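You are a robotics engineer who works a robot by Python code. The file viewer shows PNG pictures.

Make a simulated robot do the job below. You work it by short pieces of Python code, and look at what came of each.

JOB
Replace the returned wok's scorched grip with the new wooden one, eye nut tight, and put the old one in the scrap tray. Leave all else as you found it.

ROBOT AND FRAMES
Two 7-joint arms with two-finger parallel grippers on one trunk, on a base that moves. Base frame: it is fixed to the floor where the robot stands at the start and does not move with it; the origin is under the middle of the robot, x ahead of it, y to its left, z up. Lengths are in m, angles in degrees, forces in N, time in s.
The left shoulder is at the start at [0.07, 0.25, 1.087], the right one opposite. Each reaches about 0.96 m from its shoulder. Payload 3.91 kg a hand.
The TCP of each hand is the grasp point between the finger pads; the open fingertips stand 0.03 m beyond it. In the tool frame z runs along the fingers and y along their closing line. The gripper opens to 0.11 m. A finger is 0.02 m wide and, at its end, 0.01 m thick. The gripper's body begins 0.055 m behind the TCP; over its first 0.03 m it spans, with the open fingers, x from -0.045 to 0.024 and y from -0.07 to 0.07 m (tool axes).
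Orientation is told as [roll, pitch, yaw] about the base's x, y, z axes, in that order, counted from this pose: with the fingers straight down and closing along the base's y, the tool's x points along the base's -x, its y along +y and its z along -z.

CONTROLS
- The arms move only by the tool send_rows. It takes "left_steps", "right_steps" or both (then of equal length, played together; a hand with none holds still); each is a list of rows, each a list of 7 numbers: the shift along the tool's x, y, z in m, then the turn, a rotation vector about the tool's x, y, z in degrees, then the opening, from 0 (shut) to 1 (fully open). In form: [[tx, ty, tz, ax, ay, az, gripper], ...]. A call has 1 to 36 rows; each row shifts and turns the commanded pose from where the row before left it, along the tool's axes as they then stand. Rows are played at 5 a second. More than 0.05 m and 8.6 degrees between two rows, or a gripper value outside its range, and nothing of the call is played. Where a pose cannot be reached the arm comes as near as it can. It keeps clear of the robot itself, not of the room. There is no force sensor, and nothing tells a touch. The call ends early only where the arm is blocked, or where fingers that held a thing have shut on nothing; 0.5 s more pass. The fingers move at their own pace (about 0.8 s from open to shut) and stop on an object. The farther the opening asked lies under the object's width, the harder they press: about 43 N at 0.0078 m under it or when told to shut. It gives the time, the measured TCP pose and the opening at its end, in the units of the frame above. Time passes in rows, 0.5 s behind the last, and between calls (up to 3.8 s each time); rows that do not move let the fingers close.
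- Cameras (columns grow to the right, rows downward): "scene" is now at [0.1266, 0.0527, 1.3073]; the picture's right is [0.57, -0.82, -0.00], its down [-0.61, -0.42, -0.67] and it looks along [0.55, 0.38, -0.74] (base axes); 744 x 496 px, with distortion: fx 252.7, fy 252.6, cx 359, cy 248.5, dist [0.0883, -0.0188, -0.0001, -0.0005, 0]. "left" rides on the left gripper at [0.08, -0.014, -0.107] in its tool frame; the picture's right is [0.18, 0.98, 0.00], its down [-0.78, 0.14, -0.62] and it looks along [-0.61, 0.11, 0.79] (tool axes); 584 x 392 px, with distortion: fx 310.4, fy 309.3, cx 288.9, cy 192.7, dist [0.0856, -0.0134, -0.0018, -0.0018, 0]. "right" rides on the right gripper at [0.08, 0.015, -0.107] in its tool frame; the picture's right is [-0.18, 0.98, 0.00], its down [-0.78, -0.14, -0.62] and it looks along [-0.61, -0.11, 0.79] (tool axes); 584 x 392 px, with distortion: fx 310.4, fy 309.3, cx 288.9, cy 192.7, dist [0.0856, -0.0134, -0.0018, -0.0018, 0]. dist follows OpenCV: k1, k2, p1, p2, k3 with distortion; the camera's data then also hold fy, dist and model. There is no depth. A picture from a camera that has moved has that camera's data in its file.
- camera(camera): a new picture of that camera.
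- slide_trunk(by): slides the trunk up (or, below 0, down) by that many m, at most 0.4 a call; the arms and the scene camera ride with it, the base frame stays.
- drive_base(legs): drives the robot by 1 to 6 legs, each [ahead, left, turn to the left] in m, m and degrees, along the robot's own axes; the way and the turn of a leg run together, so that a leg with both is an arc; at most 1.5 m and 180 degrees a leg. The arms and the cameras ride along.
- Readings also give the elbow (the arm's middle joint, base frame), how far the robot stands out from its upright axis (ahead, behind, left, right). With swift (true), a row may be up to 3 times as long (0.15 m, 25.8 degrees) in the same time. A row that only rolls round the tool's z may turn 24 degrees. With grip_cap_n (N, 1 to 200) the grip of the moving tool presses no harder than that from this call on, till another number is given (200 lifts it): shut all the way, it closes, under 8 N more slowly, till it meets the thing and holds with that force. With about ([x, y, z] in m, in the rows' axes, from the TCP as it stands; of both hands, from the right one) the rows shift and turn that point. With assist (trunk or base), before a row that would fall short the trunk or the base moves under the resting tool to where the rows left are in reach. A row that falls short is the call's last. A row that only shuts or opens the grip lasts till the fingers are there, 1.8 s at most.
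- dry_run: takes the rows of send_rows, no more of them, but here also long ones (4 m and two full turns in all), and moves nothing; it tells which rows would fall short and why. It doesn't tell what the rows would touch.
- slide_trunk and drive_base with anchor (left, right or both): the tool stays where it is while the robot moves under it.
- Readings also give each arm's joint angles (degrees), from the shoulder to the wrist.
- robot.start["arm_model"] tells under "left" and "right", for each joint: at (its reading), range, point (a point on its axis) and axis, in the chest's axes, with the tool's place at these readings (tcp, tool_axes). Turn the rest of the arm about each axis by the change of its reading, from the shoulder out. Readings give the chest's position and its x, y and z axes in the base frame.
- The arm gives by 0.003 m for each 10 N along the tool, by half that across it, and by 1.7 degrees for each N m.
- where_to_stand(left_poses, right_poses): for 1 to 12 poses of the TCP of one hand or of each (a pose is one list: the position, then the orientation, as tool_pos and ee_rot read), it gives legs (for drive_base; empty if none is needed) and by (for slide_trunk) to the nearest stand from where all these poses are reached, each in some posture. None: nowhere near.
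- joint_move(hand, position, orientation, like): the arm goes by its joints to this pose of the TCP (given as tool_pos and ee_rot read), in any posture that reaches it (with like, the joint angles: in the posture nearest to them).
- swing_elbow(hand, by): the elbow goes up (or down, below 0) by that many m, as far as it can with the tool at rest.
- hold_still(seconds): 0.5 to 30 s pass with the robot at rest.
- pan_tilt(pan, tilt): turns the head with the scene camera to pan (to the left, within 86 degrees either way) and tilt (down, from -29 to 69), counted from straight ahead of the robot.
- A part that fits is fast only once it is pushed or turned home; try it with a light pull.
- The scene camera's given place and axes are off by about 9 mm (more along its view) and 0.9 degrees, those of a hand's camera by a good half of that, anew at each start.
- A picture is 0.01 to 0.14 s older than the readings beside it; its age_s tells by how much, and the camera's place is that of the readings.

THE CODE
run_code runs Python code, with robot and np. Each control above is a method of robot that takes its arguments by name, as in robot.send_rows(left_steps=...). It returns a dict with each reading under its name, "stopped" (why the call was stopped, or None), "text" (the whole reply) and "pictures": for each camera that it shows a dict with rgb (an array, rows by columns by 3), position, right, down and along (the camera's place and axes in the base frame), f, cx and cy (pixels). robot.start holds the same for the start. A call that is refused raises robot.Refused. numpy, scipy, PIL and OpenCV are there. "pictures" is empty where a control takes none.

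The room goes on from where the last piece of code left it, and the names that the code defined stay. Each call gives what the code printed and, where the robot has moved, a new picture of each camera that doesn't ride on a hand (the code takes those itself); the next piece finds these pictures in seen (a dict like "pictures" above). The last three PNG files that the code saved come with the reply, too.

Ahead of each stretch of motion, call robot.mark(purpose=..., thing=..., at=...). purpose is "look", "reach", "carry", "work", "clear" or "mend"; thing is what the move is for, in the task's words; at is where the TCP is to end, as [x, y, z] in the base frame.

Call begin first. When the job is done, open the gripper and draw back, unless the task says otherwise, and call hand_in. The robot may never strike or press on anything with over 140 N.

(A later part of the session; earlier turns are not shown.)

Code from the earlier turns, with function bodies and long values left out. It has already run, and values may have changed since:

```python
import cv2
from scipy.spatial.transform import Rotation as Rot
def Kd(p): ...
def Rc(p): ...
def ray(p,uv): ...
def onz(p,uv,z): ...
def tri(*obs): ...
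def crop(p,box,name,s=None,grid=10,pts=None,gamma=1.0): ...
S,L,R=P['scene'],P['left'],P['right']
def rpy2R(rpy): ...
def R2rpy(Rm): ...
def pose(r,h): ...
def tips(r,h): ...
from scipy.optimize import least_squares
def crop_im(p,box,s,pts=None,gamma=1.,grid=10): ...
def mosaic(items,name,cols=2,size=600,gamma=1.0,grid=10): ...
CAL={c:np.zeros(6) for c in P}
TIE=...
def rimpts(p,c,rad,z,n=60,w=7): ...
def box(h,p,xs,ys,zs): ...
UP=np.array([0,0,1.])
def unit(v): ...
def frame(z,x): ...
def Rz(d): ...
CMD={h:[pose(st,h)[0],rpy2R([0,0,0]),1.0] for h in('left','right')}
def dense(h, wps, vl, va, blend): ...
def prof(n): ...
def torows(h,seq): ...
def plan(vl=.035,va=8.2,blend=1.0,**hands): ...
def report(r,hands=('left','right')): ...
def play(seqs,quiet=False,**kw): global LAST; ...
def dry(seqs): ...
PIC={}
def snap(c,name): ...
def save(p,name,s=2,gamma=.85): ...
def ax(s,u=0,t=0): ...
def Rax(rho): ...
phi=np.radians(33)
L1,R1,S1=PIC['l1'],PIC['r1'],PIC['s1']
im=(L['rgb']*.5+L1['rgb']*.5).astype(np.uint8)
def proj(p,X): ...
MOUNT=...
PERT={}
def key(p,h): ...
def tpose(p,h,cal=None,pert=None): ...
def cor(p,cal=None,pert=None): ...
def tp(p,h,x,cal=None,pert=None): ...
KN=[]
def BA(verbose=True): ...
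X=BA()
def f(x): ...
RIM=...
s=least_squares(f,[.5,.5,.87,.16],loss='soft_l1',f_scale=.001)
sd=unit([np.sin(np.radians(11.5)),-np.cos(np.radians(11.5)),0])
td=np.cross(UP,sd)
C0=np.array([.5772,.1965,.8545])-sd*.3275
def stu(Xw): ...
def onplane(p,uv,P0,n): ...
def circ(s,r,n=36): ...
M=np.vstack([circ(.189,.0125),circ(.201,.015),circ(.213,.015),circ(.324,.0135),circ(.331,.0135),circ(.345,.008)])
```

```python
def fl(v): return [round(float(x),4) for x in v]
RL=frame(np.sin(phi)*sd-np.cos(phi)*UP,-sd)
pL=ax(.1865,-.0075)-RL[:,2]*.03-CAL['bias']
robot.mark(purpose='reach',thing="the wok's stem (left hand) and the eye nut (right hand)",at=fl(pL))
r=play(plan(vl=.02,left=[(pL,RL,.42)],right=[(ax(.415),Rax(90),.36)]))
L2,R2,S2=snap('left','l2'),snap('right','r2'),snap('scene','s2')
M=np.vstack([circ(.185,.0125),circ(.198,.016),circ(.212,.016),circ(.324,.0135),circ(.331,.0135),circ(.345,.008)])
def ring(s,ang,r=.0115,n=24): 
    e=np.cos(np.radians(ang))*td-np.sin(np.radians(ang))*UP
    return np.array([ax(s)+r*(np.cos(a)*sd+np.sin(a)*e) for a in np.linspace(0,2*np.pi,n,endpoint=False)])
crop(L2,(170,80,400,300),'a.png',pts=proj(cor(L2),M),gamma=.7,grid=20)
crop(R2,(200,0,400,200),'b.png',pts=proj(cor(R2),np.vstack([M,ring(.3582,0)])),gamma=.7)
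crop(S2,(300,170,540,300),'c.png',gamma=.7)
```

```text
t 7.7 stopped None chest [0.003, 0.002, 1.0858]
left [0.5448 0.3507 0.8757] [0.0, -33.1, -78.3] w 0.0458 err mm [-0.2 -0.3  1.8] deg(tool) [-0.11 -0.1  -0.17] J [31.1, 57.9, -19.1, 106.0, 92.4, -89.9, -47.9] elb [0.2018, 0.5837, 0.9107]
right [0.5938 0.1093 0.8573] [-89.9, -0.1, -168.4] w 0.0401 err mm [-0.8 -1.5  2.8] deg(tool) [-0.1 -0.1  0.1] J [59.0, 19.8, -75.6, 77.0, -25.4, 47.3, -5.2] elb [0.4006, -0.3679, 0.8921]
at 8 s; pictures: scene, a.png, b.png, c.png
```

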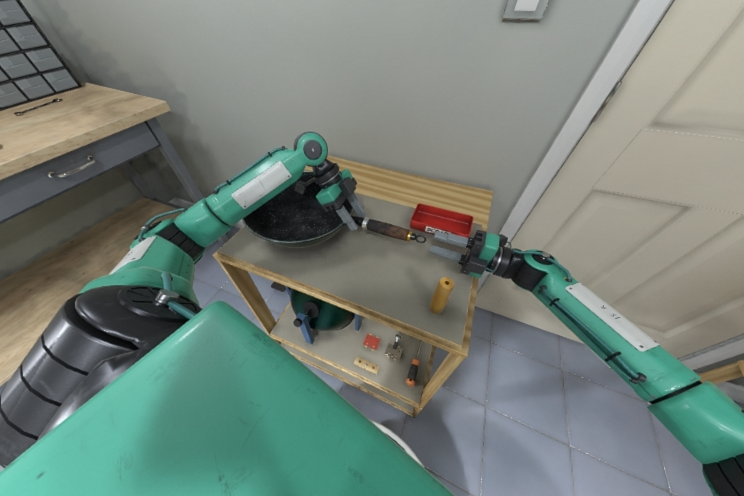

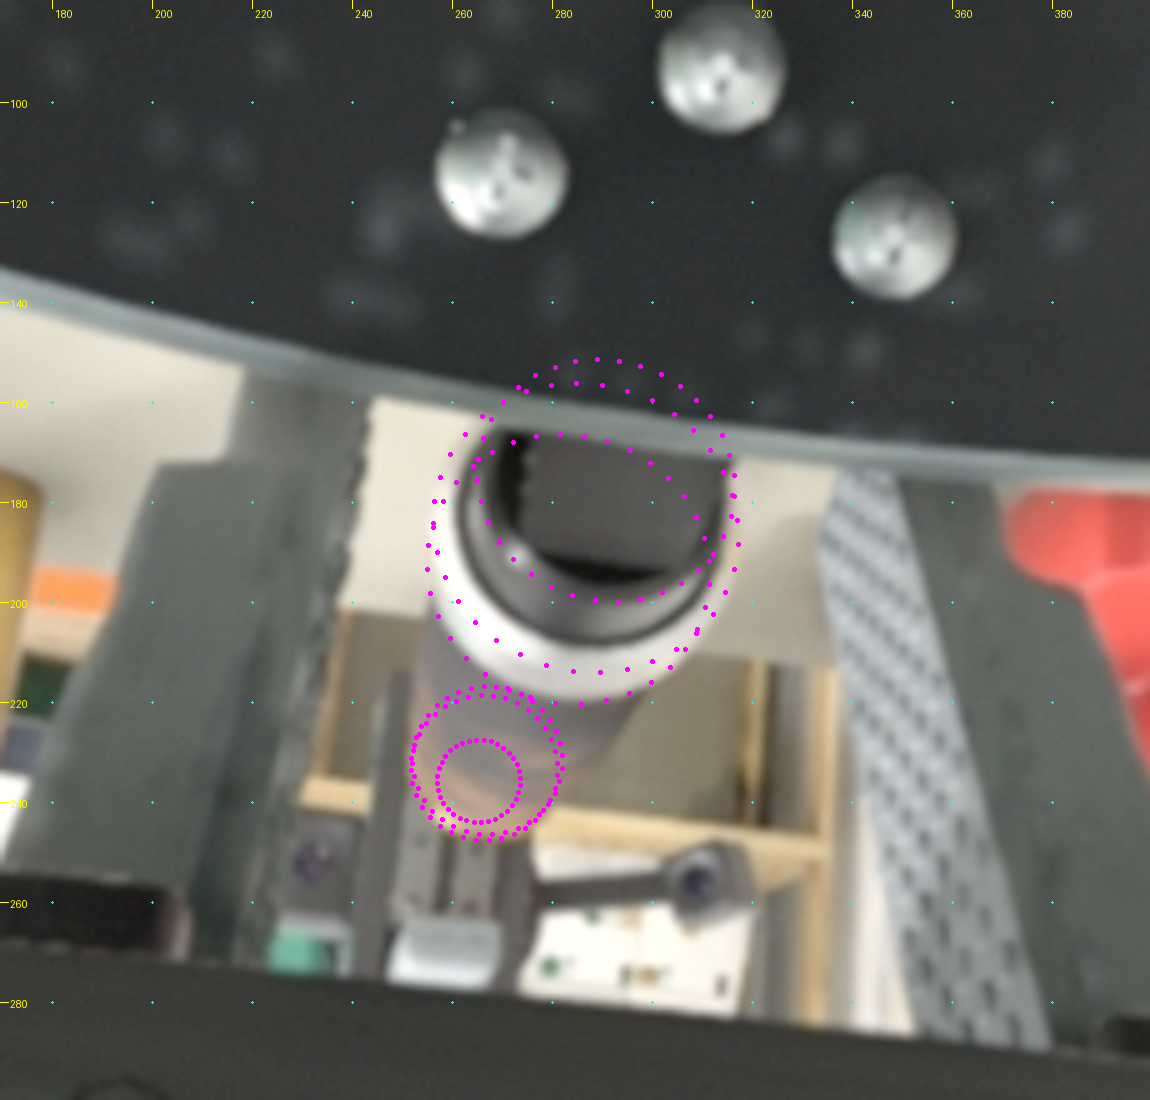

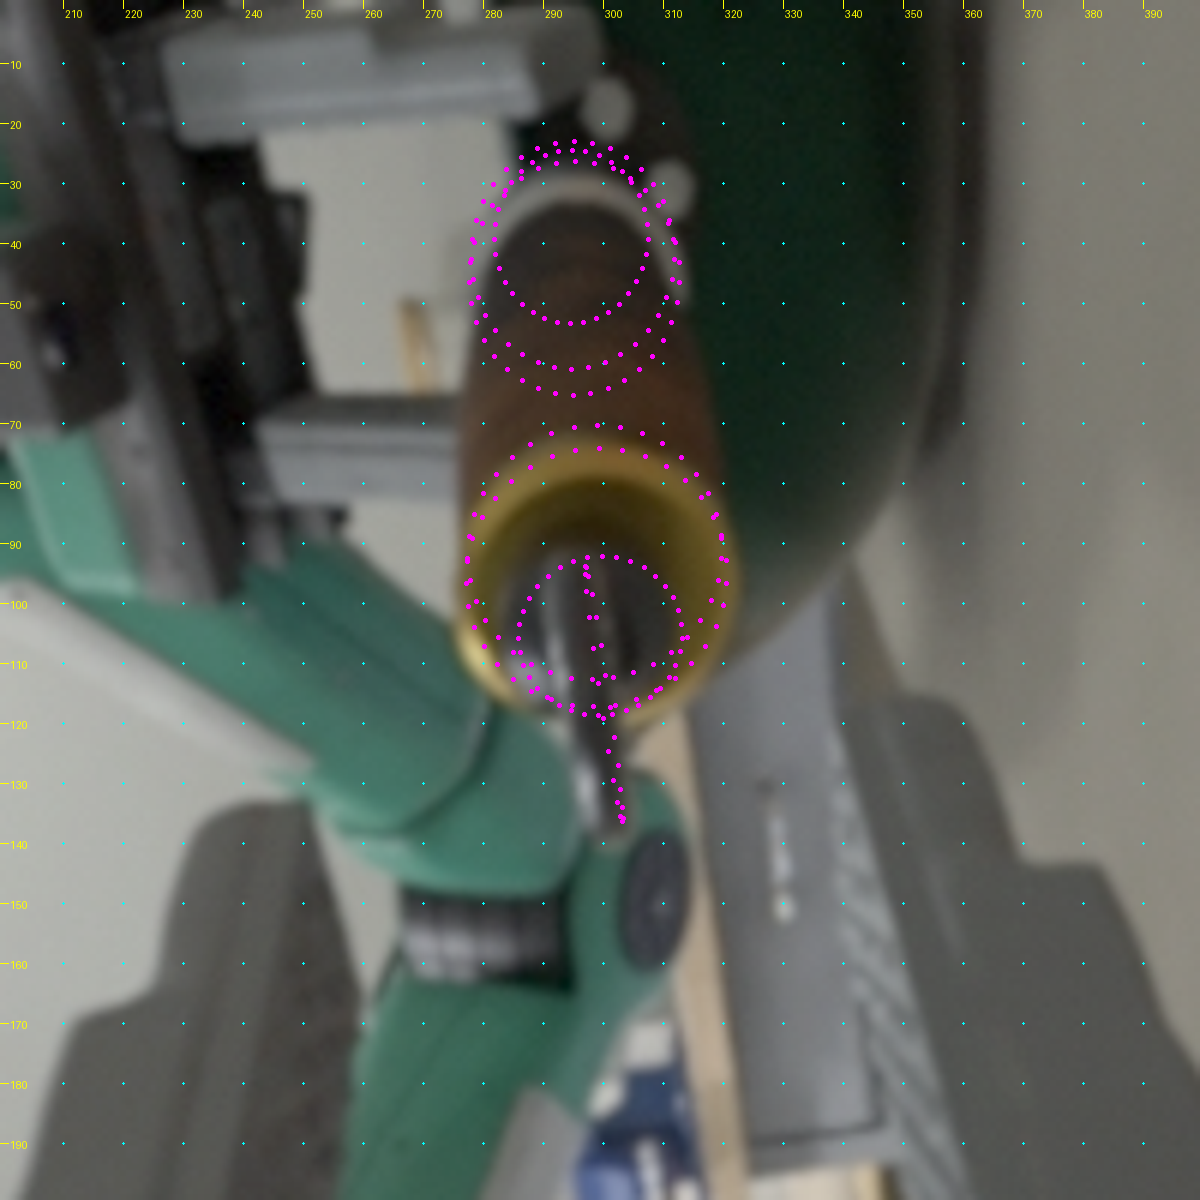

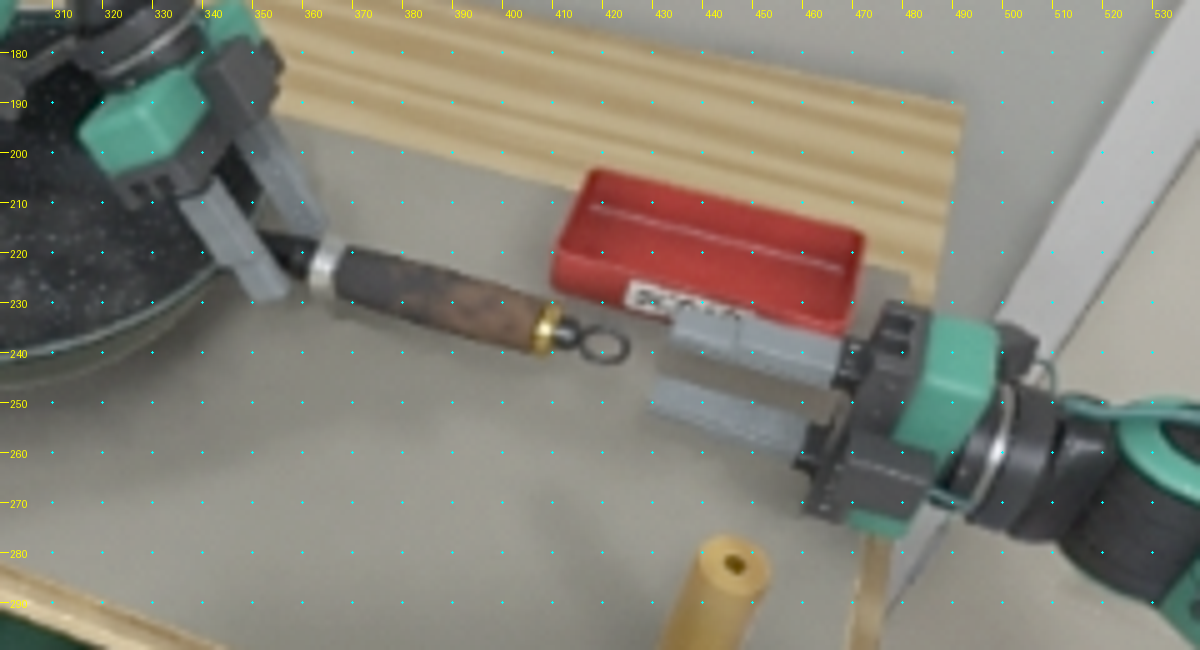

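```python
TIE['eye'].append((R2,(298,116.5),1))
TIE['cap']+=[(R2,(298.5,97),1),(L2,(266.7,232),1)]
TIE['fer']+=[(R2,(295,46),1),(L2,(285.3,189),1)]
TIE['fer'][1]=(L,(66.5,185.5),2)
TIE['rv1'].append((L2,(269.8,114.3),1));TIE['rv3'].append((L2,(348.5,127),1))
TIE['rv2']=[(L1,(303,48.5),1),(L2,(314,93.3),1),(S1,(344,220),1)]
X=BA()
for n in ('eye','cap','fer','hole','rv1','rv2','rv3'): print(n,stu(X[n]))
def camtool(p):
    a,b=pose(p['r'],p['cam']); return p['position']-b@MOUNT[p['cam']][0]
for p in (R1,R2,L1,L2):
    h=p['cam']; c=p['cmd'][h][0]; print(h,(pose(p['r'],h)[0]-c)*1e3,(camtool(p)-c)*1e3,(tpose(p,h)[0]-c)*1e3)
print([stu(tp(L2,'left',(x,0,.03))) for x in (-.01,.01)])
```

```text
scene [  7.8262  -2.7005 -14.1498] [-0.5541  0.2256 -0.0857]
left [-1.0348 -7.2202  5.1593] [-0.0335 -0.1444  0.3554]
right [-4.9528  3.9813  5.992 ] [-0.0239  0.1633 -0.3019]
bias [ 0.6848 -0.8061 -1.4897]
kn r [0.5 0.9] | kn l [ 0.6 -1.3] | kn l [-0.6 -1.6] | cap r [-1.3 -1.2] | fer l [1.  0.9] | rv1 l [0. 1.]
eye [0.5829 0.1663 0.8555]
cap [0.5768 0.1957 0.8547]
fer [0.5526 0.3148 0.8546]
bc [0.8228 0.0625 0.7734]
labTR [0.7035 0.1226 0.8047]
labBR [0.7024 0.1225 0.7852]
labTL [0.6896 0.1922 0.8031]
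labBL [0.6888 0.1923 0.7834]
rv1 [0.5278 0.3653 0.845 ]
rv3 [0.5557 0.3764 0.8485]
hole [0.4712 0.062  0.8833]
rv2 [0.54   0.3783 0.8402]
eye [ 0.3582 -0.0005  0.001 ]
cap [ 0.3282 -0.0005  0.0002]
fer [ 0.2067 -0.0005  0.0001]
hole [ 0.4382 -0.1306  0.0288]
rv1 [ 0.1523 -0.0148 -0.0095]
rv2 [ 0.1419 -0.0002 -0.0143]
rv3 [ 0.1469  0.0148 -0.006 ]
right [-0.8046 -1.6726  1.2   ] [-1.2715 -1.244   3.6194] [-1.0103 -1.8385  1.3614]
right [-0.8447 -1.4566  2.8   ] [-0.0058 -0.2976  4.0528] [-0.7662 -1.4099  2.621 ]
left [-0.6726  0.2826  0.8263] [-0.9237  1.7777  0.6786] [ 0.0263 -0.3752 -0.7643]
left [-0.153  -0.2839  1.7777] [-0.9042 -0.0888  2.03  ] [ 0.4425 -1.2755  0.3771]
[array([ 0.1958, -0.0005,  0.0001]), array([ 0.179 , -0.0006, -0.0108])]
at 8 s; pictures: none, as the robot has not moved
```

```python
CMD['right'][0]=CMD['right'][0]+np.array([-.0009,-.0016,.0022])
C0=ax(0,.0006,-.0005)
robot.mark(purpose='reach',thing='eye nut',at=fl(ax(.378)))
pl=plan(vl=.01,right=[(ax(.378),Rax(90),.16)])
n=len(pl['right']); pl['left']=[(pL,RL,g) for g in np.linspace(.36,0.1,n)]
r=play(pl)
R3=snap('right','r3')
r=play({'right':[(ax(.378),Rax(90),0.)],'left':[(pL,RL,0.)]})
R4,L4,S4=snap('right','r4'),snap('left','l4'),snap('scene','s4')
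print(r["right joints allow a turn about the tool's z of"])
def model(): return np.vstack([circ(.198,.016),circ(.324,.0138),circ(.3315,.0138),circ(.345,.008)])
mosaic([(R3,(220,20,380,180),proj(cor(R3),model())),(R4,(220,20,380,180),proj(cor(R4),model())),(L4,(210,140,360,290),proj(cor(L4),model())),(S4,(330,170,480,320))],'a.png',gamma=.7,grid=20)
```

```text
t 9.5 stopped None chest [0.0029, 0.0019, 1.0858]
left [0.5453 0.3502 0.8752] [0.2, -33.1, -78.6] w 0.024 err mm [ 0.3 -0.8  1.3] deg(tool) [-0.15 -0.1   0.08] J [31.0, 57.8, -19.1, 106.1, 92.2, -89.8, -48.0] elb [0.2018, 0.5837, 0.9107]
right [0.588  0.1457 0.8554] [-89.9, 0.0, -168.4] w 0.0172 err mm [ 1.2 -1.2  0.3] deg(tool) [-0.1 -0.1 -0. ] J [59.1, 15.9, -76.4, 75.7, -26.4, 44.7, -4.9] elb [0.4037, -0.3423, 0.8898]
t 10.1 stopped None chest [0.0029, 0.0019, 1.0858]
left [0.5448 0.3505 0.8741] [0.2, -33.1, -78.6] w 0.024 err mm [-0.2 -0.5  0.2] deg(tool) [-0.15 -0.1   0.08] J [31.0, 57.8, -19.1, 106.1, 92.2, -89.8, -48.0] elb [0.2018, 0.5837, 0.9107]
right [0.5881 0.1457 0.855 ] [-89.9, 0.0, -168.4] w 0.0037 err mm [ 1.3 -1.2 -0.1] deg(tool) [-0.1 -0.1 -0. ] J [59.1, 15.9, -76.4, 75.6, -26.4, 44.7, -4.8] elb [0.4037, -0.3423, 0.8898]
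[220.0, -190.0]
at 10 s; pictures: scene, a.png
```

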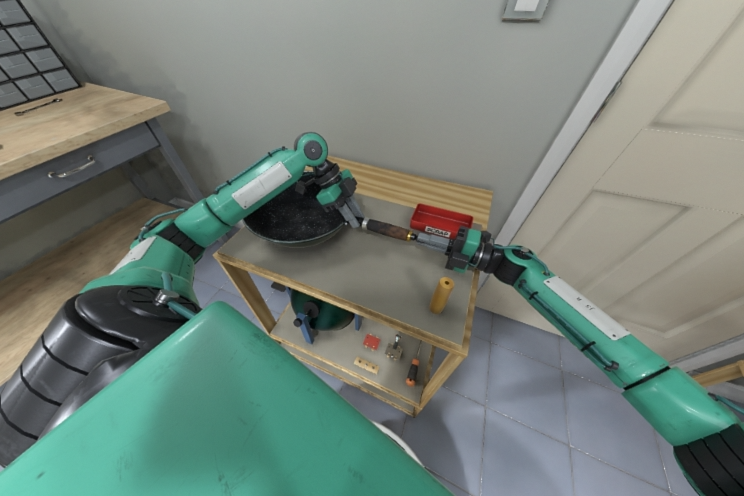

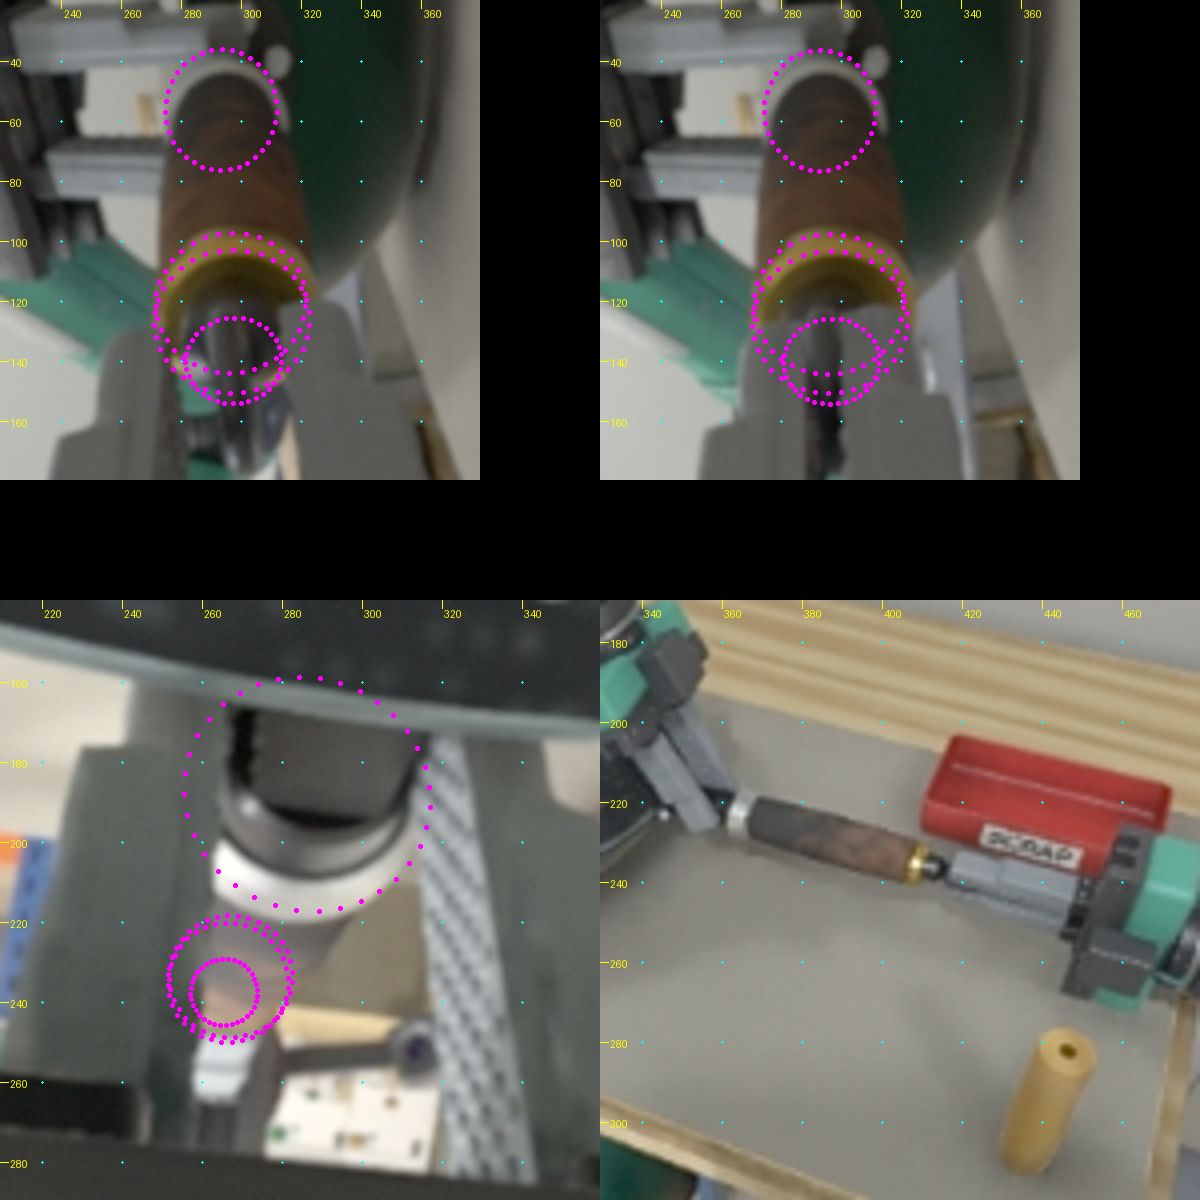

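```python
def torows(h,seq):
    p,Rm,g=CMD[h]; rows=[]
    for q,Q,gg in seq:
        rows.append([round(float(x),7) for x in (*(Rm.T@(q-p)),*Rot.from_matrix(Rm.T@Q).as_rotvec(degrees=True),gg)]); p,Rm=q,Q
    return rows
def roll(p,a,b,g,step=23.5,n=None):
    n=n or int(np.ceil(abs(b-a)/step+1.6))
    return [(p,Rax(a+(b-a)*u),g) for u in prof(n)]
robot.mark(purpose='work',thing='eye nut',at=fl(ax(.378)))
r=play({'right':roll(ax(.378),90,-90,0.)})
R5,L5,S5=snap('right','r5'),snap('left','l5'),snap('scene','s5')
print(stu(pose(r,'right')[0]),stu(camtool(R5)),stu(camtool(R4)))
mosaic([(R5,(220,20,380,180),proj(cor(R5),model())),(R5,(255,80,335,160)),(S4,(390,215,440,265)),(S5,(390,215,440,265))],'a.png',gamma=.7,grid=10)
```

```text
t 12.6 stopped None chest [0.0031, 0.0022, 1.0864]
left [0.5452 0.3506 0.874 ] [0.2, -33.1, -78.2] w 0.024 err mm [ 0.2 -0.4  0.1] deg(tool) [-0.36 -0.1  -0.25] J [31.0, 57.8, -19.1, 106.1, 92.1, -89.6, -47.9] elb [0.2018, 0.5837, 0.9107]
right [0.588  0.1456 0.8551] [90.1, -0.2, 11.5] w 0.0037 err mm [ 1.2 -1.3 -0. ] deg(tool) [-0.1  0.  -0.2] J [41.5, 6.3, -45.5, 75.5, -64.1, 59.9, -166.7] elb [0.3447, -0.2806, 0.7972]
[ 0.3795  0.0009 -0.    ] [0.3795 0.0013 0.0011] [ 0.3789 -0.0004  0.0027]
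at 13 s; pictures: scene, a.png
```

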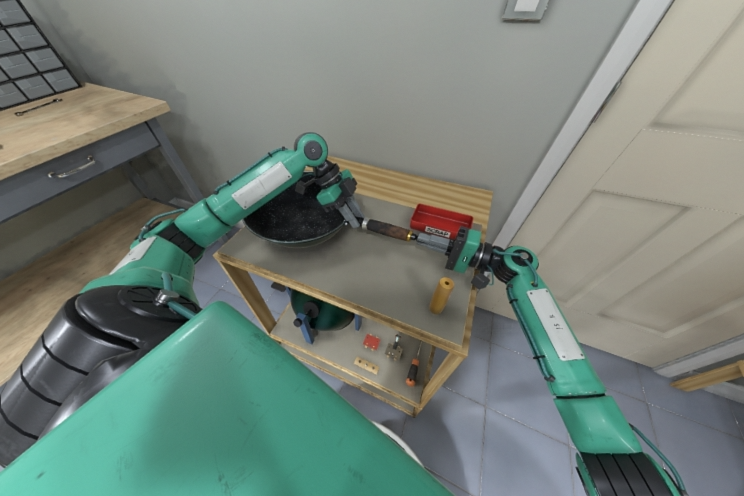

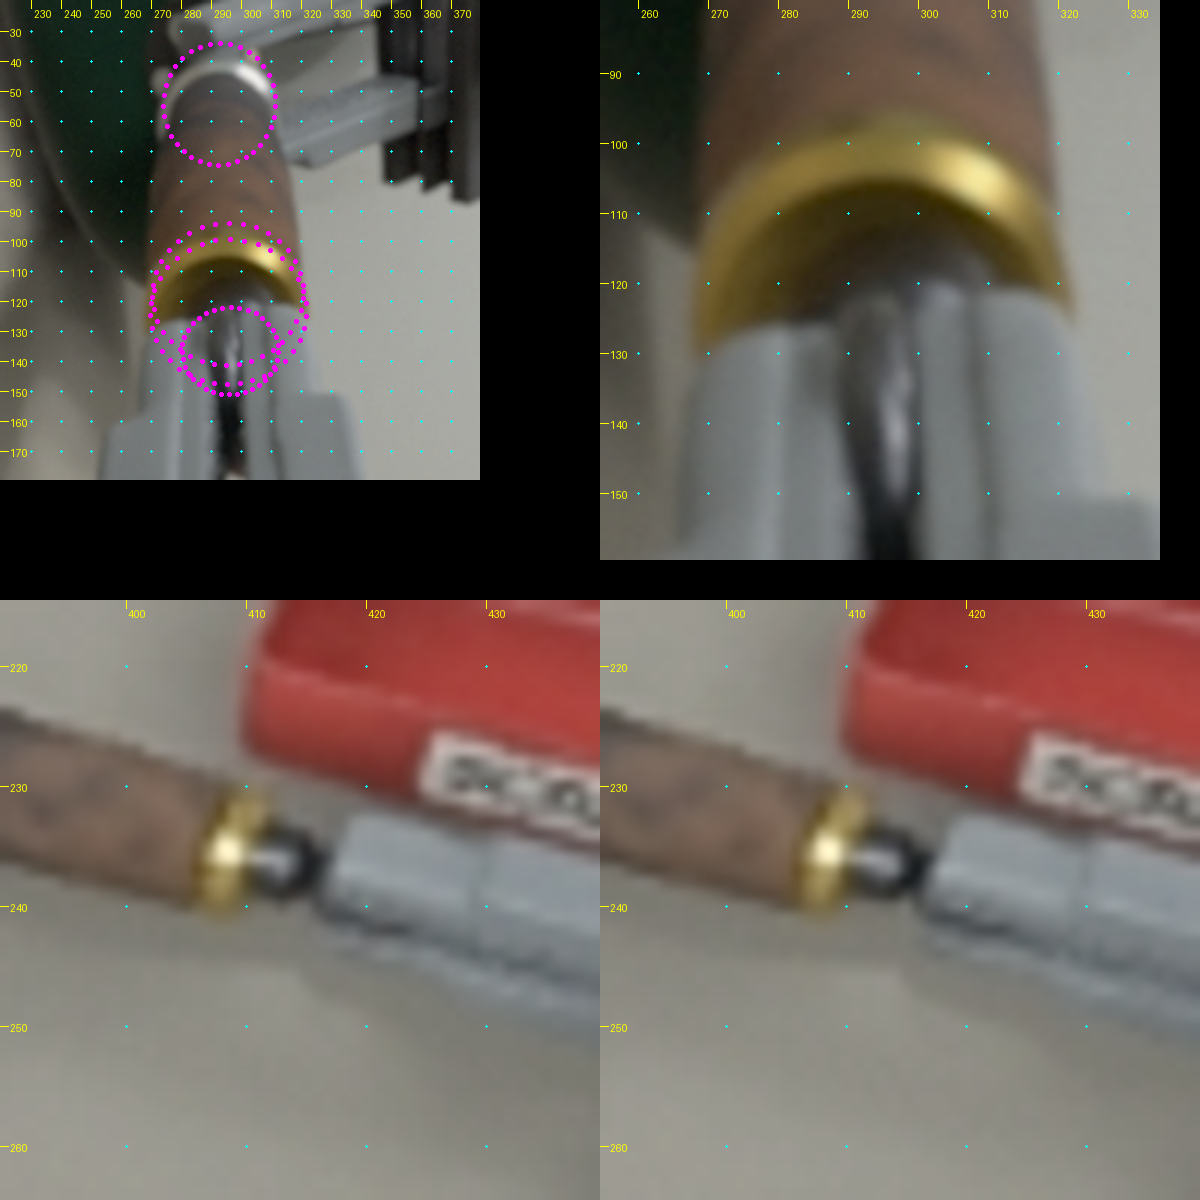

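```python
def shift(a,b,box):
    x0,y0,x1,y1=box; m=14
    A=cv2.GaussianBlur(a['rgb'].astype(np.float32),(0,0),.7); B=cv2.GaussianBlur(b['rgb'].astype(np.float32),(0,0),.7)
    res=cv2.matchTemplate(B[y0-m:y1+m,x0-m:x1+m],A[y0:y1,x0:x1],cv2.TM_CCOEFF_NORMED)
    j,i=np.unravel_index(res.argmax(),res.shape)
    def sub(l,c,r): return .5*(l-r)/(l-2*c+r)
    if 0<i<2*m and 0<j<2*m: return np.array([i-m+sub(*res[j,i-1:i+2]),j-m+sub(*res[j-1:j+2,i]),res.max()]).round(2)
    return np.array([i-m,j-m,res.max()])
r=play({'right':[(ax(.3805),Rax(-90),0.)]})
R6=snap('right','r6')
CAPB=(268,90,322,116); FERB=(270,30,316,60)
print(shift(R5,R6,CAPB),shift(R5,R6,FERB),'free would be',proj(cor(R5),ax(.3255,0,-.0135))-proj(cor(R5),ax(.328,0,-.0135)))
save(R6,'a.png')
```

```text
t 13.2 stopped None chest [0.003, 0.0025, 1.0864]
left [0.545  0.3505 0.874 ] [0.1, -33.1, -78.4] w 0.024 err mm [ 0.  -0.5  0.1] deg(tool) [-0.15 -0.1  -0.08] J [31.0, 57.8, -19.2, 106.1, 92.1, -89.7, -47.9] elb [0.2018, 0.5837, 0.9107]
right [0.5875 0.1455 0.8551] [90.1, 0.0, 11.5] w 0.0037 err mm [ 0.2  1.  -0. ] deg(tool) [-0.1 -0.  -0. ] J [41.5, 6.4, -45.6, 75.7, -64.0, 59.8, -166.4] elb [0.3399, -0.2819, 0.7958]
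[ 0.01 -0.01  1.  ] [ 0.06 -0.01  1.  ] free would be [[-0.0453 -1.8425]]
at 13 s; pictures: scene, a.png
```

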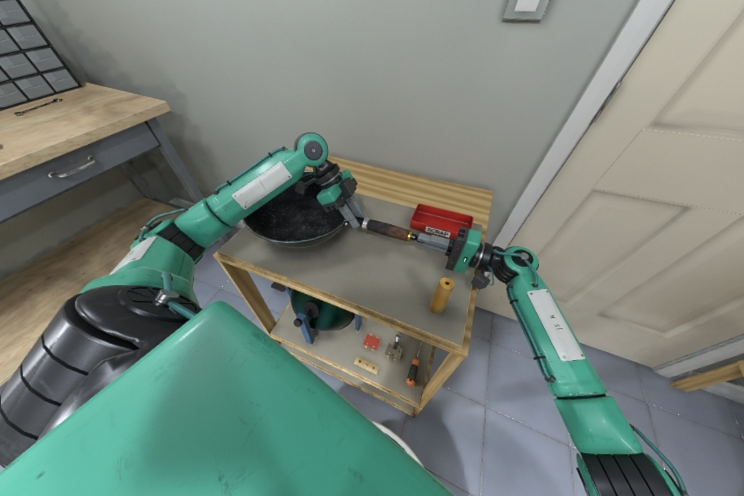

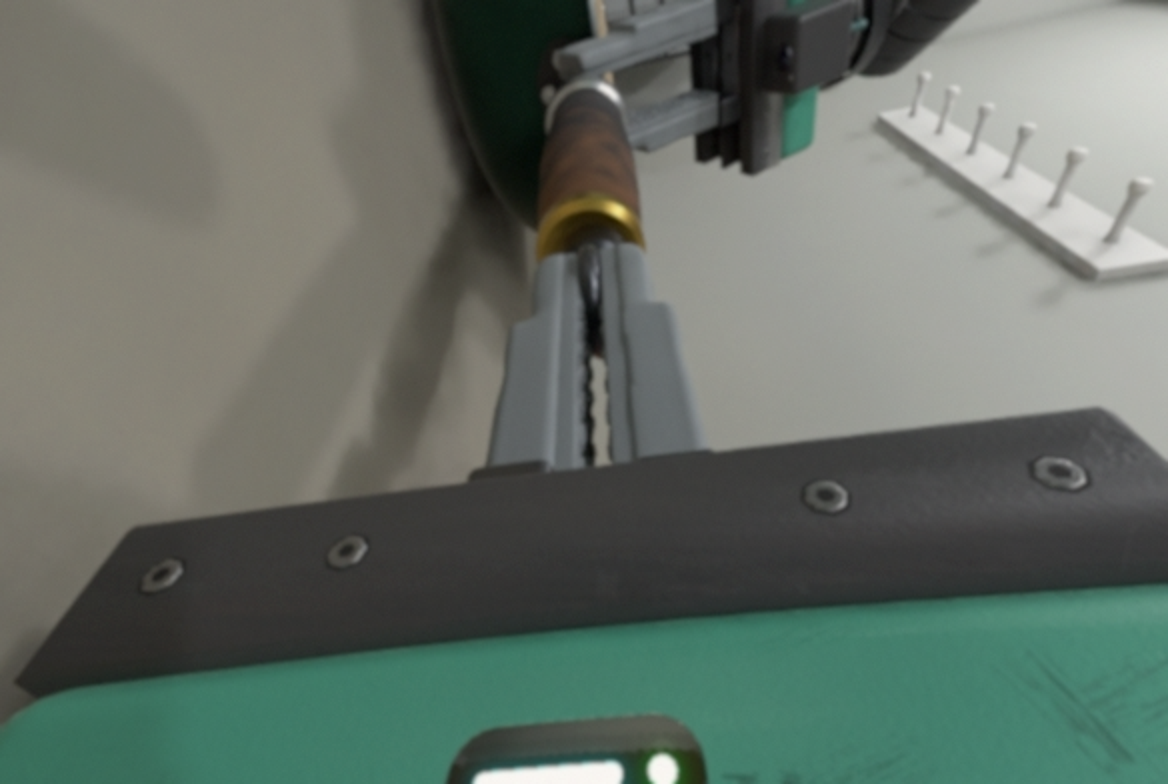

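```python
NH=1
def unscrew(s):
    global NH
    NH+=1
    play({'right':[(ax(s),Rax(-90),.2),(ax(s),Rax(-90),.34)]+roll(ax(s),-90,90,.34)[:-1]+[(ax(s),Rax(90),.2)]},quiet=True)
    o=snap('right',f'o{NH}')
    r=play({'right':[(ax(s),Rax(90),0.)]+roll(ax(s),90,-90,0.)})
    a=snap('right',f'a{NH}')
    r=play({'right':[(ax(s+.003),Rax(-90),0.)]},quiet=True)
    b=snap('right',f'b{NH}'); sc=snap('scene',f'sc{NH}')
    print(NH,'vs first',shift(R6,a,CAPB),shift(R6,a,FERB),'pull',shift(a,b,CAPB),shift(a,b,FERB),stu(pose(r,'right')[0]))
    mosaic([(o,(245,85,345,185)),(a,(245,85,345,185)),(b,(245,85,345,185)),(sc,(390,215,440,265))],'a.png',gamma=.7,grid=10)
unscrew(.3788)
```

```text
t 19.3 stopped None chest [0.0037, 0.0021, 1.0859]
left [0.5449 0.3527 0.8741] [0.0, -33.2, -78.0] w 0.024 err mm [-0.1  1.7  0.2] deg(tool) [-0.27 -0.2  -0.42] J [30.9, 57.8, -19.1, 106.1, 92.0, -89.5, -47.7] elb [0.1991, 0.5853, 0.9086]
right [0.5873 0.1466 0.8556] [90.0, -0.2, 11.7] w 0.0038 err mm [0.4 0.5 0.5] deg(tool) [-0.   0.2 -0.2] J [41.7, 6.5, -45.8, 75.6, -63.8, 59.9, -166.7] elb [0.3477, -0.2814, 0.7985]
2 vs first [0.56 3.99 0.99] [0.36 2.16 0.99] pull [ 0.06 -0.03  1.  ] [ 0.13 -0.09  1.  ] [0.3785 0.0003 0.0005]
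at 20 s; pictures: scene, a.png
```

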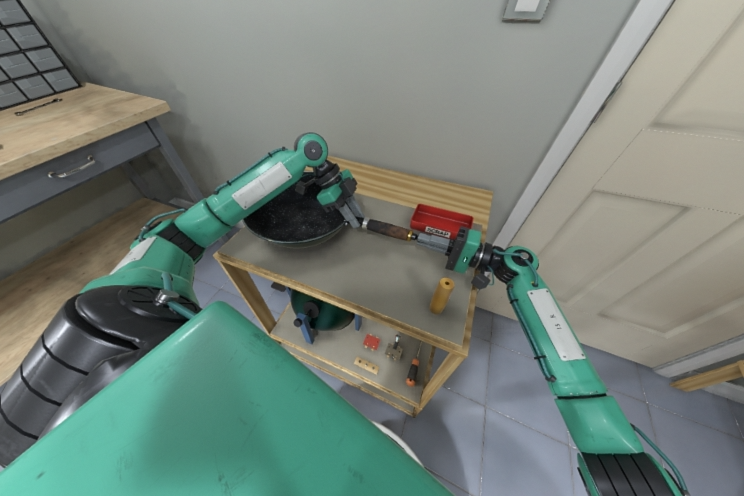

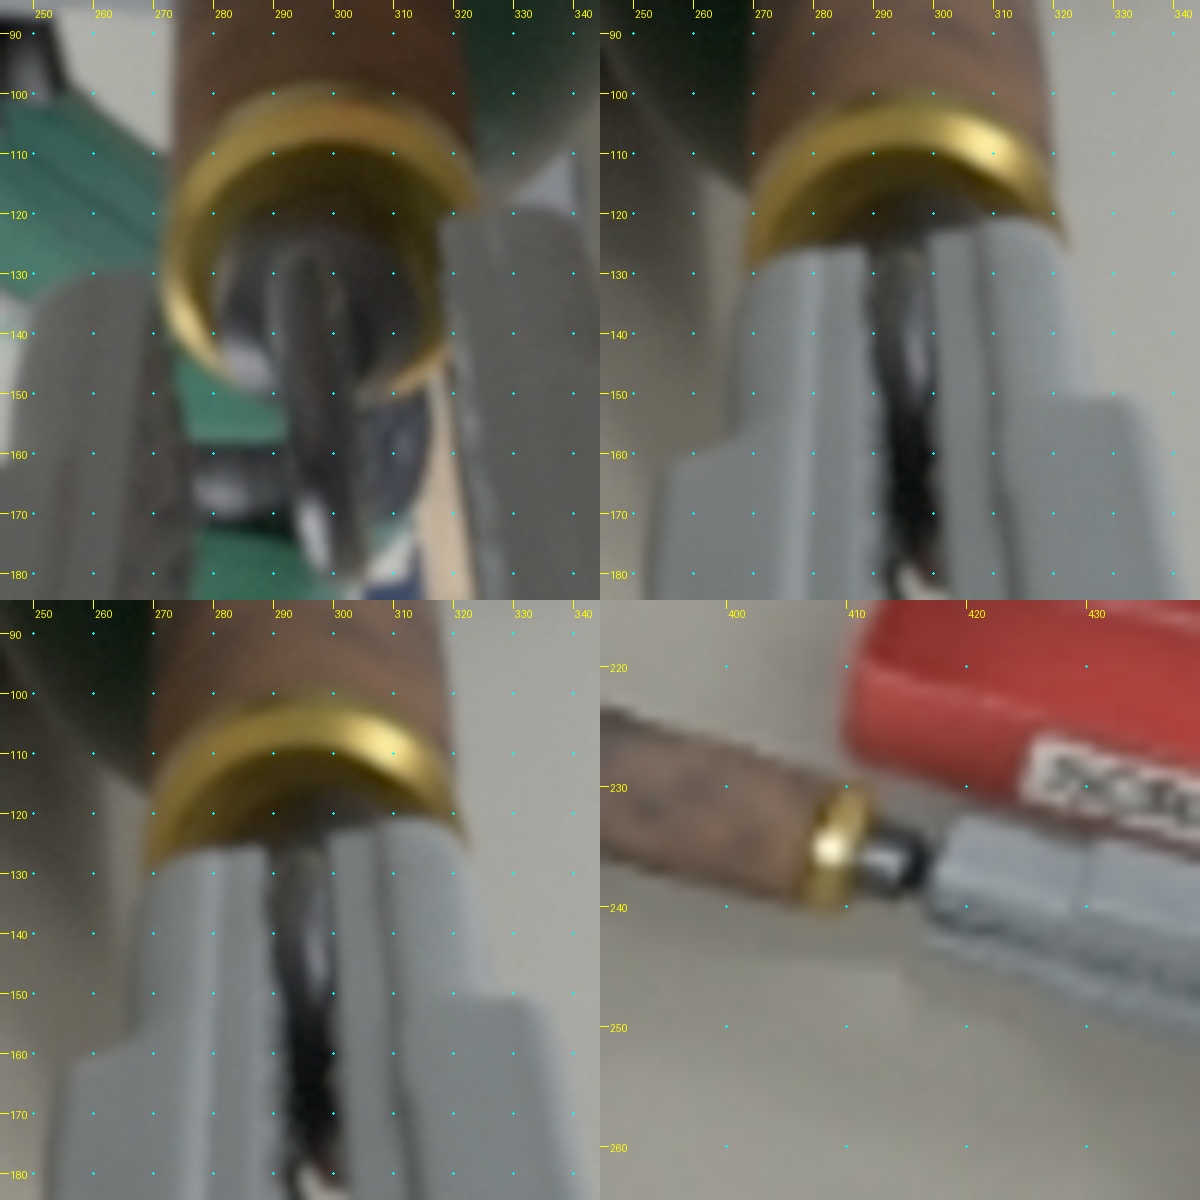

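```python
print('o2 vs R3',shift(R3,PIC['o2'],CAPB),shift(R3,PIC['o2'],FERB),'bg',shift(R3,PIC['o2'],(340,30,420,110)))
print('a2 vs R6 bg',shift(R6,PIC['b2'],(440,30,560,130)),shift(R6,PIC['b2'],(345,20,410,90)))
for p in (S2,S4,S5,PIC['sc2']):
    print('tray',shift(S1,p,(412,200,440,226)),'cap',shift(S1,p,(394,222,410,246)),'fer',shift(S1,p,(362,214,380,234)),'wok',shift(S1,p,(270,232,320,252)),'nut',shift(S1,p,(412,231,416,242)))
L6=snap('left','l6')
print(shift(L4,L5,(262,170,316,222)),shift(L4,L6,(262,170,316,222)),shift(L4,L5,(250,80,365,140)),shift(L4,L6,(250,80,365,140)))
mosaic([(R3,(245,85,345,185)),(PIC['o2'],(245,85,345,185)),(L5,(230,170,330,270)),(L6,(230,170,330,270))],'a.png',gamma=.6)
```

```text
o2 vs R3 [0.89 2.96 0.98] [0.74 2.13 0.99] bg [0.71 1.04 1.  ]
a2 vs R6 bg [0.17 2.   1.  ] [0.19 1.79 1.  ]
tray [-0.   -0.15  1.  ] cap [-0.09 -0.04  1.  ] fer [ 0.1  -0.1   0.99] wok [ 0.2  -0.01  0.99] nut [ 0.1  -0.21  0.92]
tray [ 0.   -0.13  1.  ] cap [-0.12  0.06  0.99] fer [ 0.1  -0.07  0.99] wok [ 0.19 -0.06  0.99] nut [-0.1  -0.01  0.98]
tray [-0.03  0.03  1.  ] cap [-0.13  0.06  0.99] fer [0.15 0.04 1.  ] wok [0.16 0.06 0.99] nut [ 0.25 -0.02  0.97]
tray [0.09 0.09 1.  ] cap [ 0.22 -0.18  0.97] fer [0.35 0.02 0.99] wok [0.23 0.29 0.95] nut [ 0.73 -0.15  0.94]
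[0.01 0.01 1.  ] [0.01 0.01 1.  ] [0.07 0.12 1.  ] [-0.34  0.19  1.  ]
at 20 s; pictures: a.png
```

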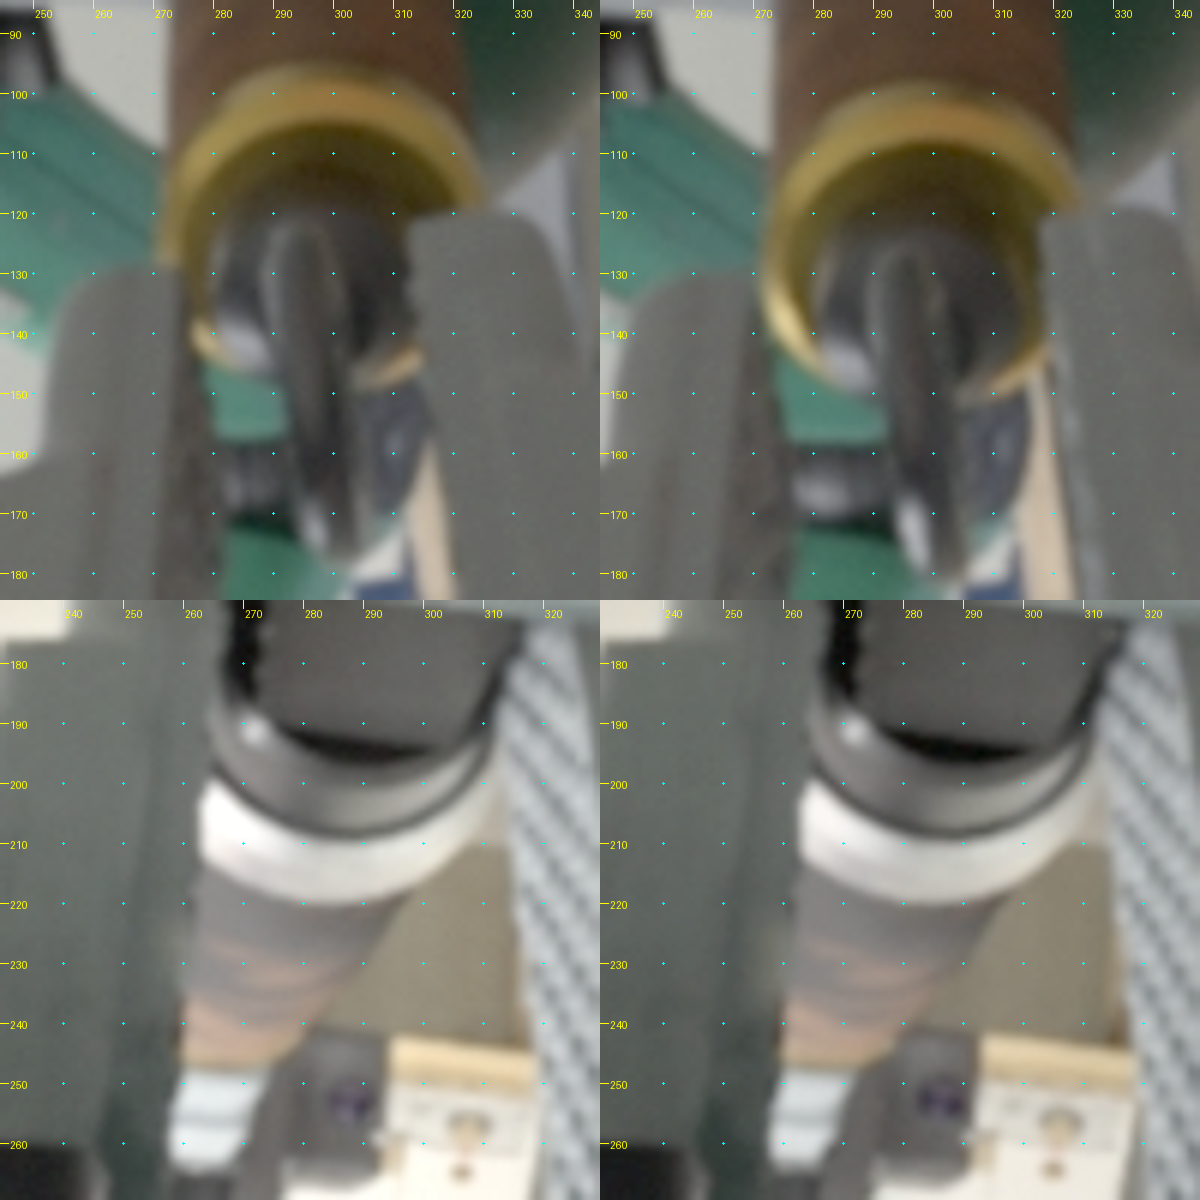

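```python
def unscrew(s):
    global NH
    NH+=1
    p0=CMD['right'][0]-sd*.0024
    play({'right':[(p0,Rax(-90),.2),(ax(s),Rax(-90),.34)]+roll(ax(s),-90,90,.34)[:-1]+[(ax(s),Rax(90),.2)]},quiet=True)
    o=snap('right',f'o{NH}')
    d=shift(R3,o,CAPB); dt=float(np.clip(-(d[1]+(s-.378)*740)/1900,-.002,.002)); print('off',d,dt)
    p=ax(s,0,dt*.7)
    r=play({'right':[(p,Rax(90),.12),(p,Rax(90),0.)]+roll(p,90,-90,0.)})
    a=snap('right',f'a{NH}')
    r=play({'right':[(p+sd*.003,Rax(-90),0.)]},quiet=True)
    b=snap('right',f'b{NH}'); sc=snap('scene',f'sc{NH}')
    pull=shift(a,b,CAPB)
    print(NH,'vs first',shift(R6,a,CAPB),shift(R6,a,FERB),'pull',pull,shift(a,b,FERB),stu(pose(r,'right')[0]))
    mosaic([(o,(245,85,345,185)),(a,(245,85,345,185)),(b,(245,85,345,185)),(sc,(390,215,440,265))],'a.png',gamma=.7,grid=10)
    return abs(pull[1])>.5 or abs(shift(a,b,FERB)[1])>.4
for s in (.3793,.3799):
    if unscrew(s): break
```

```text
off [0.31 2.43 0.99] -0.001785263157894746
t 25.8 stopped None chest [0.0039, 0.0024, 1.0879]
left [0.5452 0.3517 0.8756] [0.1, -33.2, -78.3] w 0.024 err mm [0.2 0.7 1.7] deg(tool) [-0.21 -0.2  -0.17] J [30.9, 57.8, -19.1, 106.1, 92.1, -89.6, -47.9] elb [0.1988, 0.5823, 0.91]
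right [0.5862 0.1468 0.8542] [89.9, 0.0, 11.6] w 0.0037 err mm [ 0.4  1.4 -0.9] deg(tool) [ 0.1  0.1 -0. ] J [41.5, 6.4, -45.5, 75.7, -64.2, 60.0, -166.3] elb [0.3445, -0.2781, 0.7965]
3 vs first [0.21 1.01 1.  ] [0.45 0.97 0.99] pull [ 0.06 -0.    1.  ] [0.05 0.   1.  ] [ 0.38   -0.0014  0.0002]
off [1.76 1.14 0.99] -0.0013400000000000048
t 32.4 stopped None chest [0.0039, 0.0021, 1.0881]
left [0.5453 0.3516 0.8755] [0.1, -33.2, -78.2] w 0.024 err mm [0.3 0.6 1.6] deg(tool) [-0.26 -0.2  -0.25] J [30.9, 57.8, -19.1, 106.1, 92.1, -89.5, -47.8] elb [0.1975, 0.5828, 0.907]
right [0.5873 0.144  0.8553] [89.9, -0.3, 11.5] w 0.0037 err mm [ 1.1 -0.9  0.2] deg(tool) [ 0.1 -0.  -0.3] J [41.1, 6.2, -44.8, 75.6, -64.8, 60.5, -166.6] elb [0.3409, -0.28, 0.7971]
4 vs first [-0.08  0.48  0.99] [0.6  0.88 0.99] pull [0.07 0.01 1.  ] [ 0.17 -0.09  1.  ] [ 0.3812 -0.0012 -0.0012]
at 33 s; pictures: scene, a.png
```

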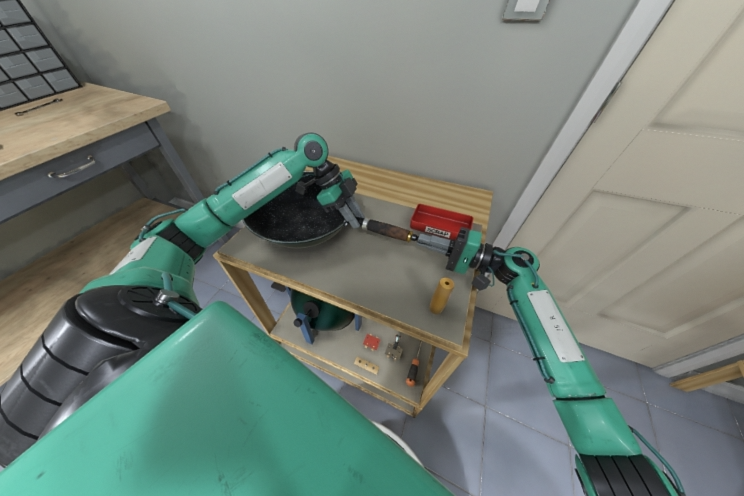

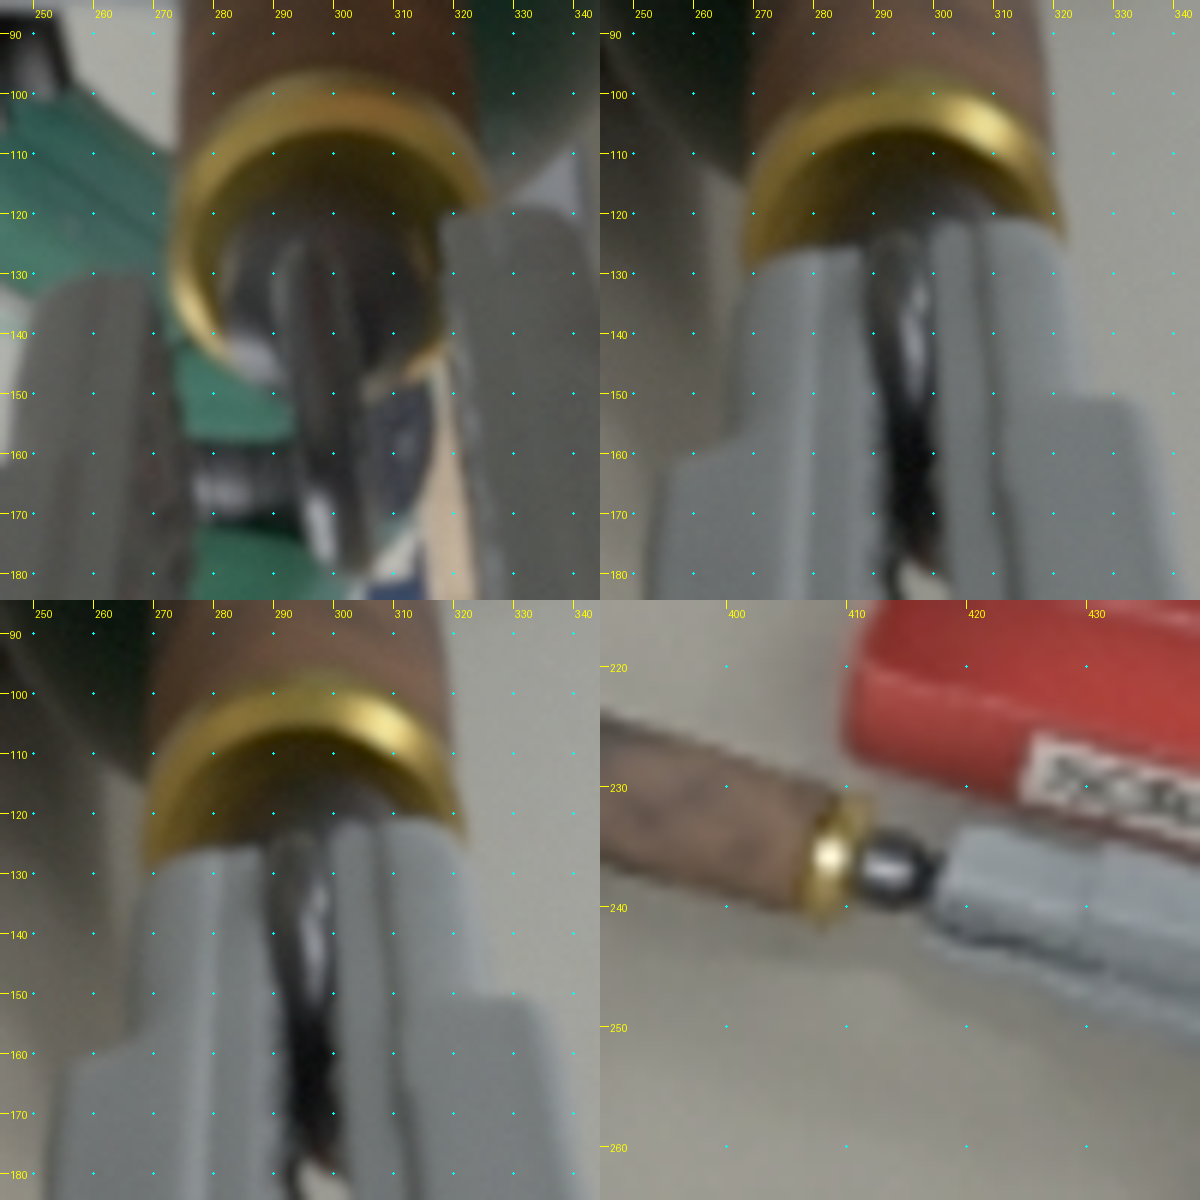

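```python
for s in (.3805,.3811):
    if unscrew(s): break
```

```text
off [-0.57  0.63  0.99] -0.0013052631578947377
t 39.3 stopped None chest [0.0032, 0.0018, 1.0874]
left [0.5451 0.3514 0.8755] [0.1, -33.1, -78.2] w 0.024 err mm [0.1 0.4 1.6] deg(tool) [-0.26 -0.1  -0.25] J [30.9, 57.8, -19.1, 106.1, 92.1, -89.6, -47.9] elb [0.2001, 0.5827, 0.9107]
right [0.5883 0.1423 0.8556] [89.9, -0.2, 11.3] w 0.0038 err mm [ 1.9 -2.   0.5] deg(tool) [ 0.1 -0.2 -0.2] J [40.9, 6.1, -44.4, 75.7, -65.2, 60.6, -166.4] elb [0.3423, -0.2772, 0.7955]
5 vs first [-0.14 -1.64  0.99] [ 0.15 -0.93  1.  ] pull [-0.01  0.    1.  ] [0.   0.07 1.  ] [0.3829 0.0003 0.0005]
off [0.25 0.58 0.99] -0.0015126315789473653
t 46.2 stopped None chest [0.0037, 0.0015, 1.0884]
left [0.5451 0.3515 0.8755] [0.0, -33.1, -78.3] w 0.024 err mm [0.1 0.5 1.6] deg(tool) [-0.11 -0.1  -0.17] J [30.8, 57.8, -19.1, 106.1, 92.1, -89.6, -48.0] elb [0.1961, 0.5855, 0.9078]
right [0.5865 0.1435 0.8549] [90.0, -0.1, 11.4] w 0.004 err mm [ 0.1 -0.2 -0.2] deg(tool) [ 0.  -0.1 -0.1] J [40.9, 6.2, -44.6, 75.9, -65.0, 60.5, -166.2] elb [0.3426, -0.281, 0.7948]
6 vs first [-0.16 -0.59  0.99] [ 0.21 -0.15  1.  ] pull [ 0.06 -0.01  1.  ] [0.09 0.08 1.  ] [ 0.3813 -0.0012 -0.0005]
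at 47 s; pictures: scene, a.png
```

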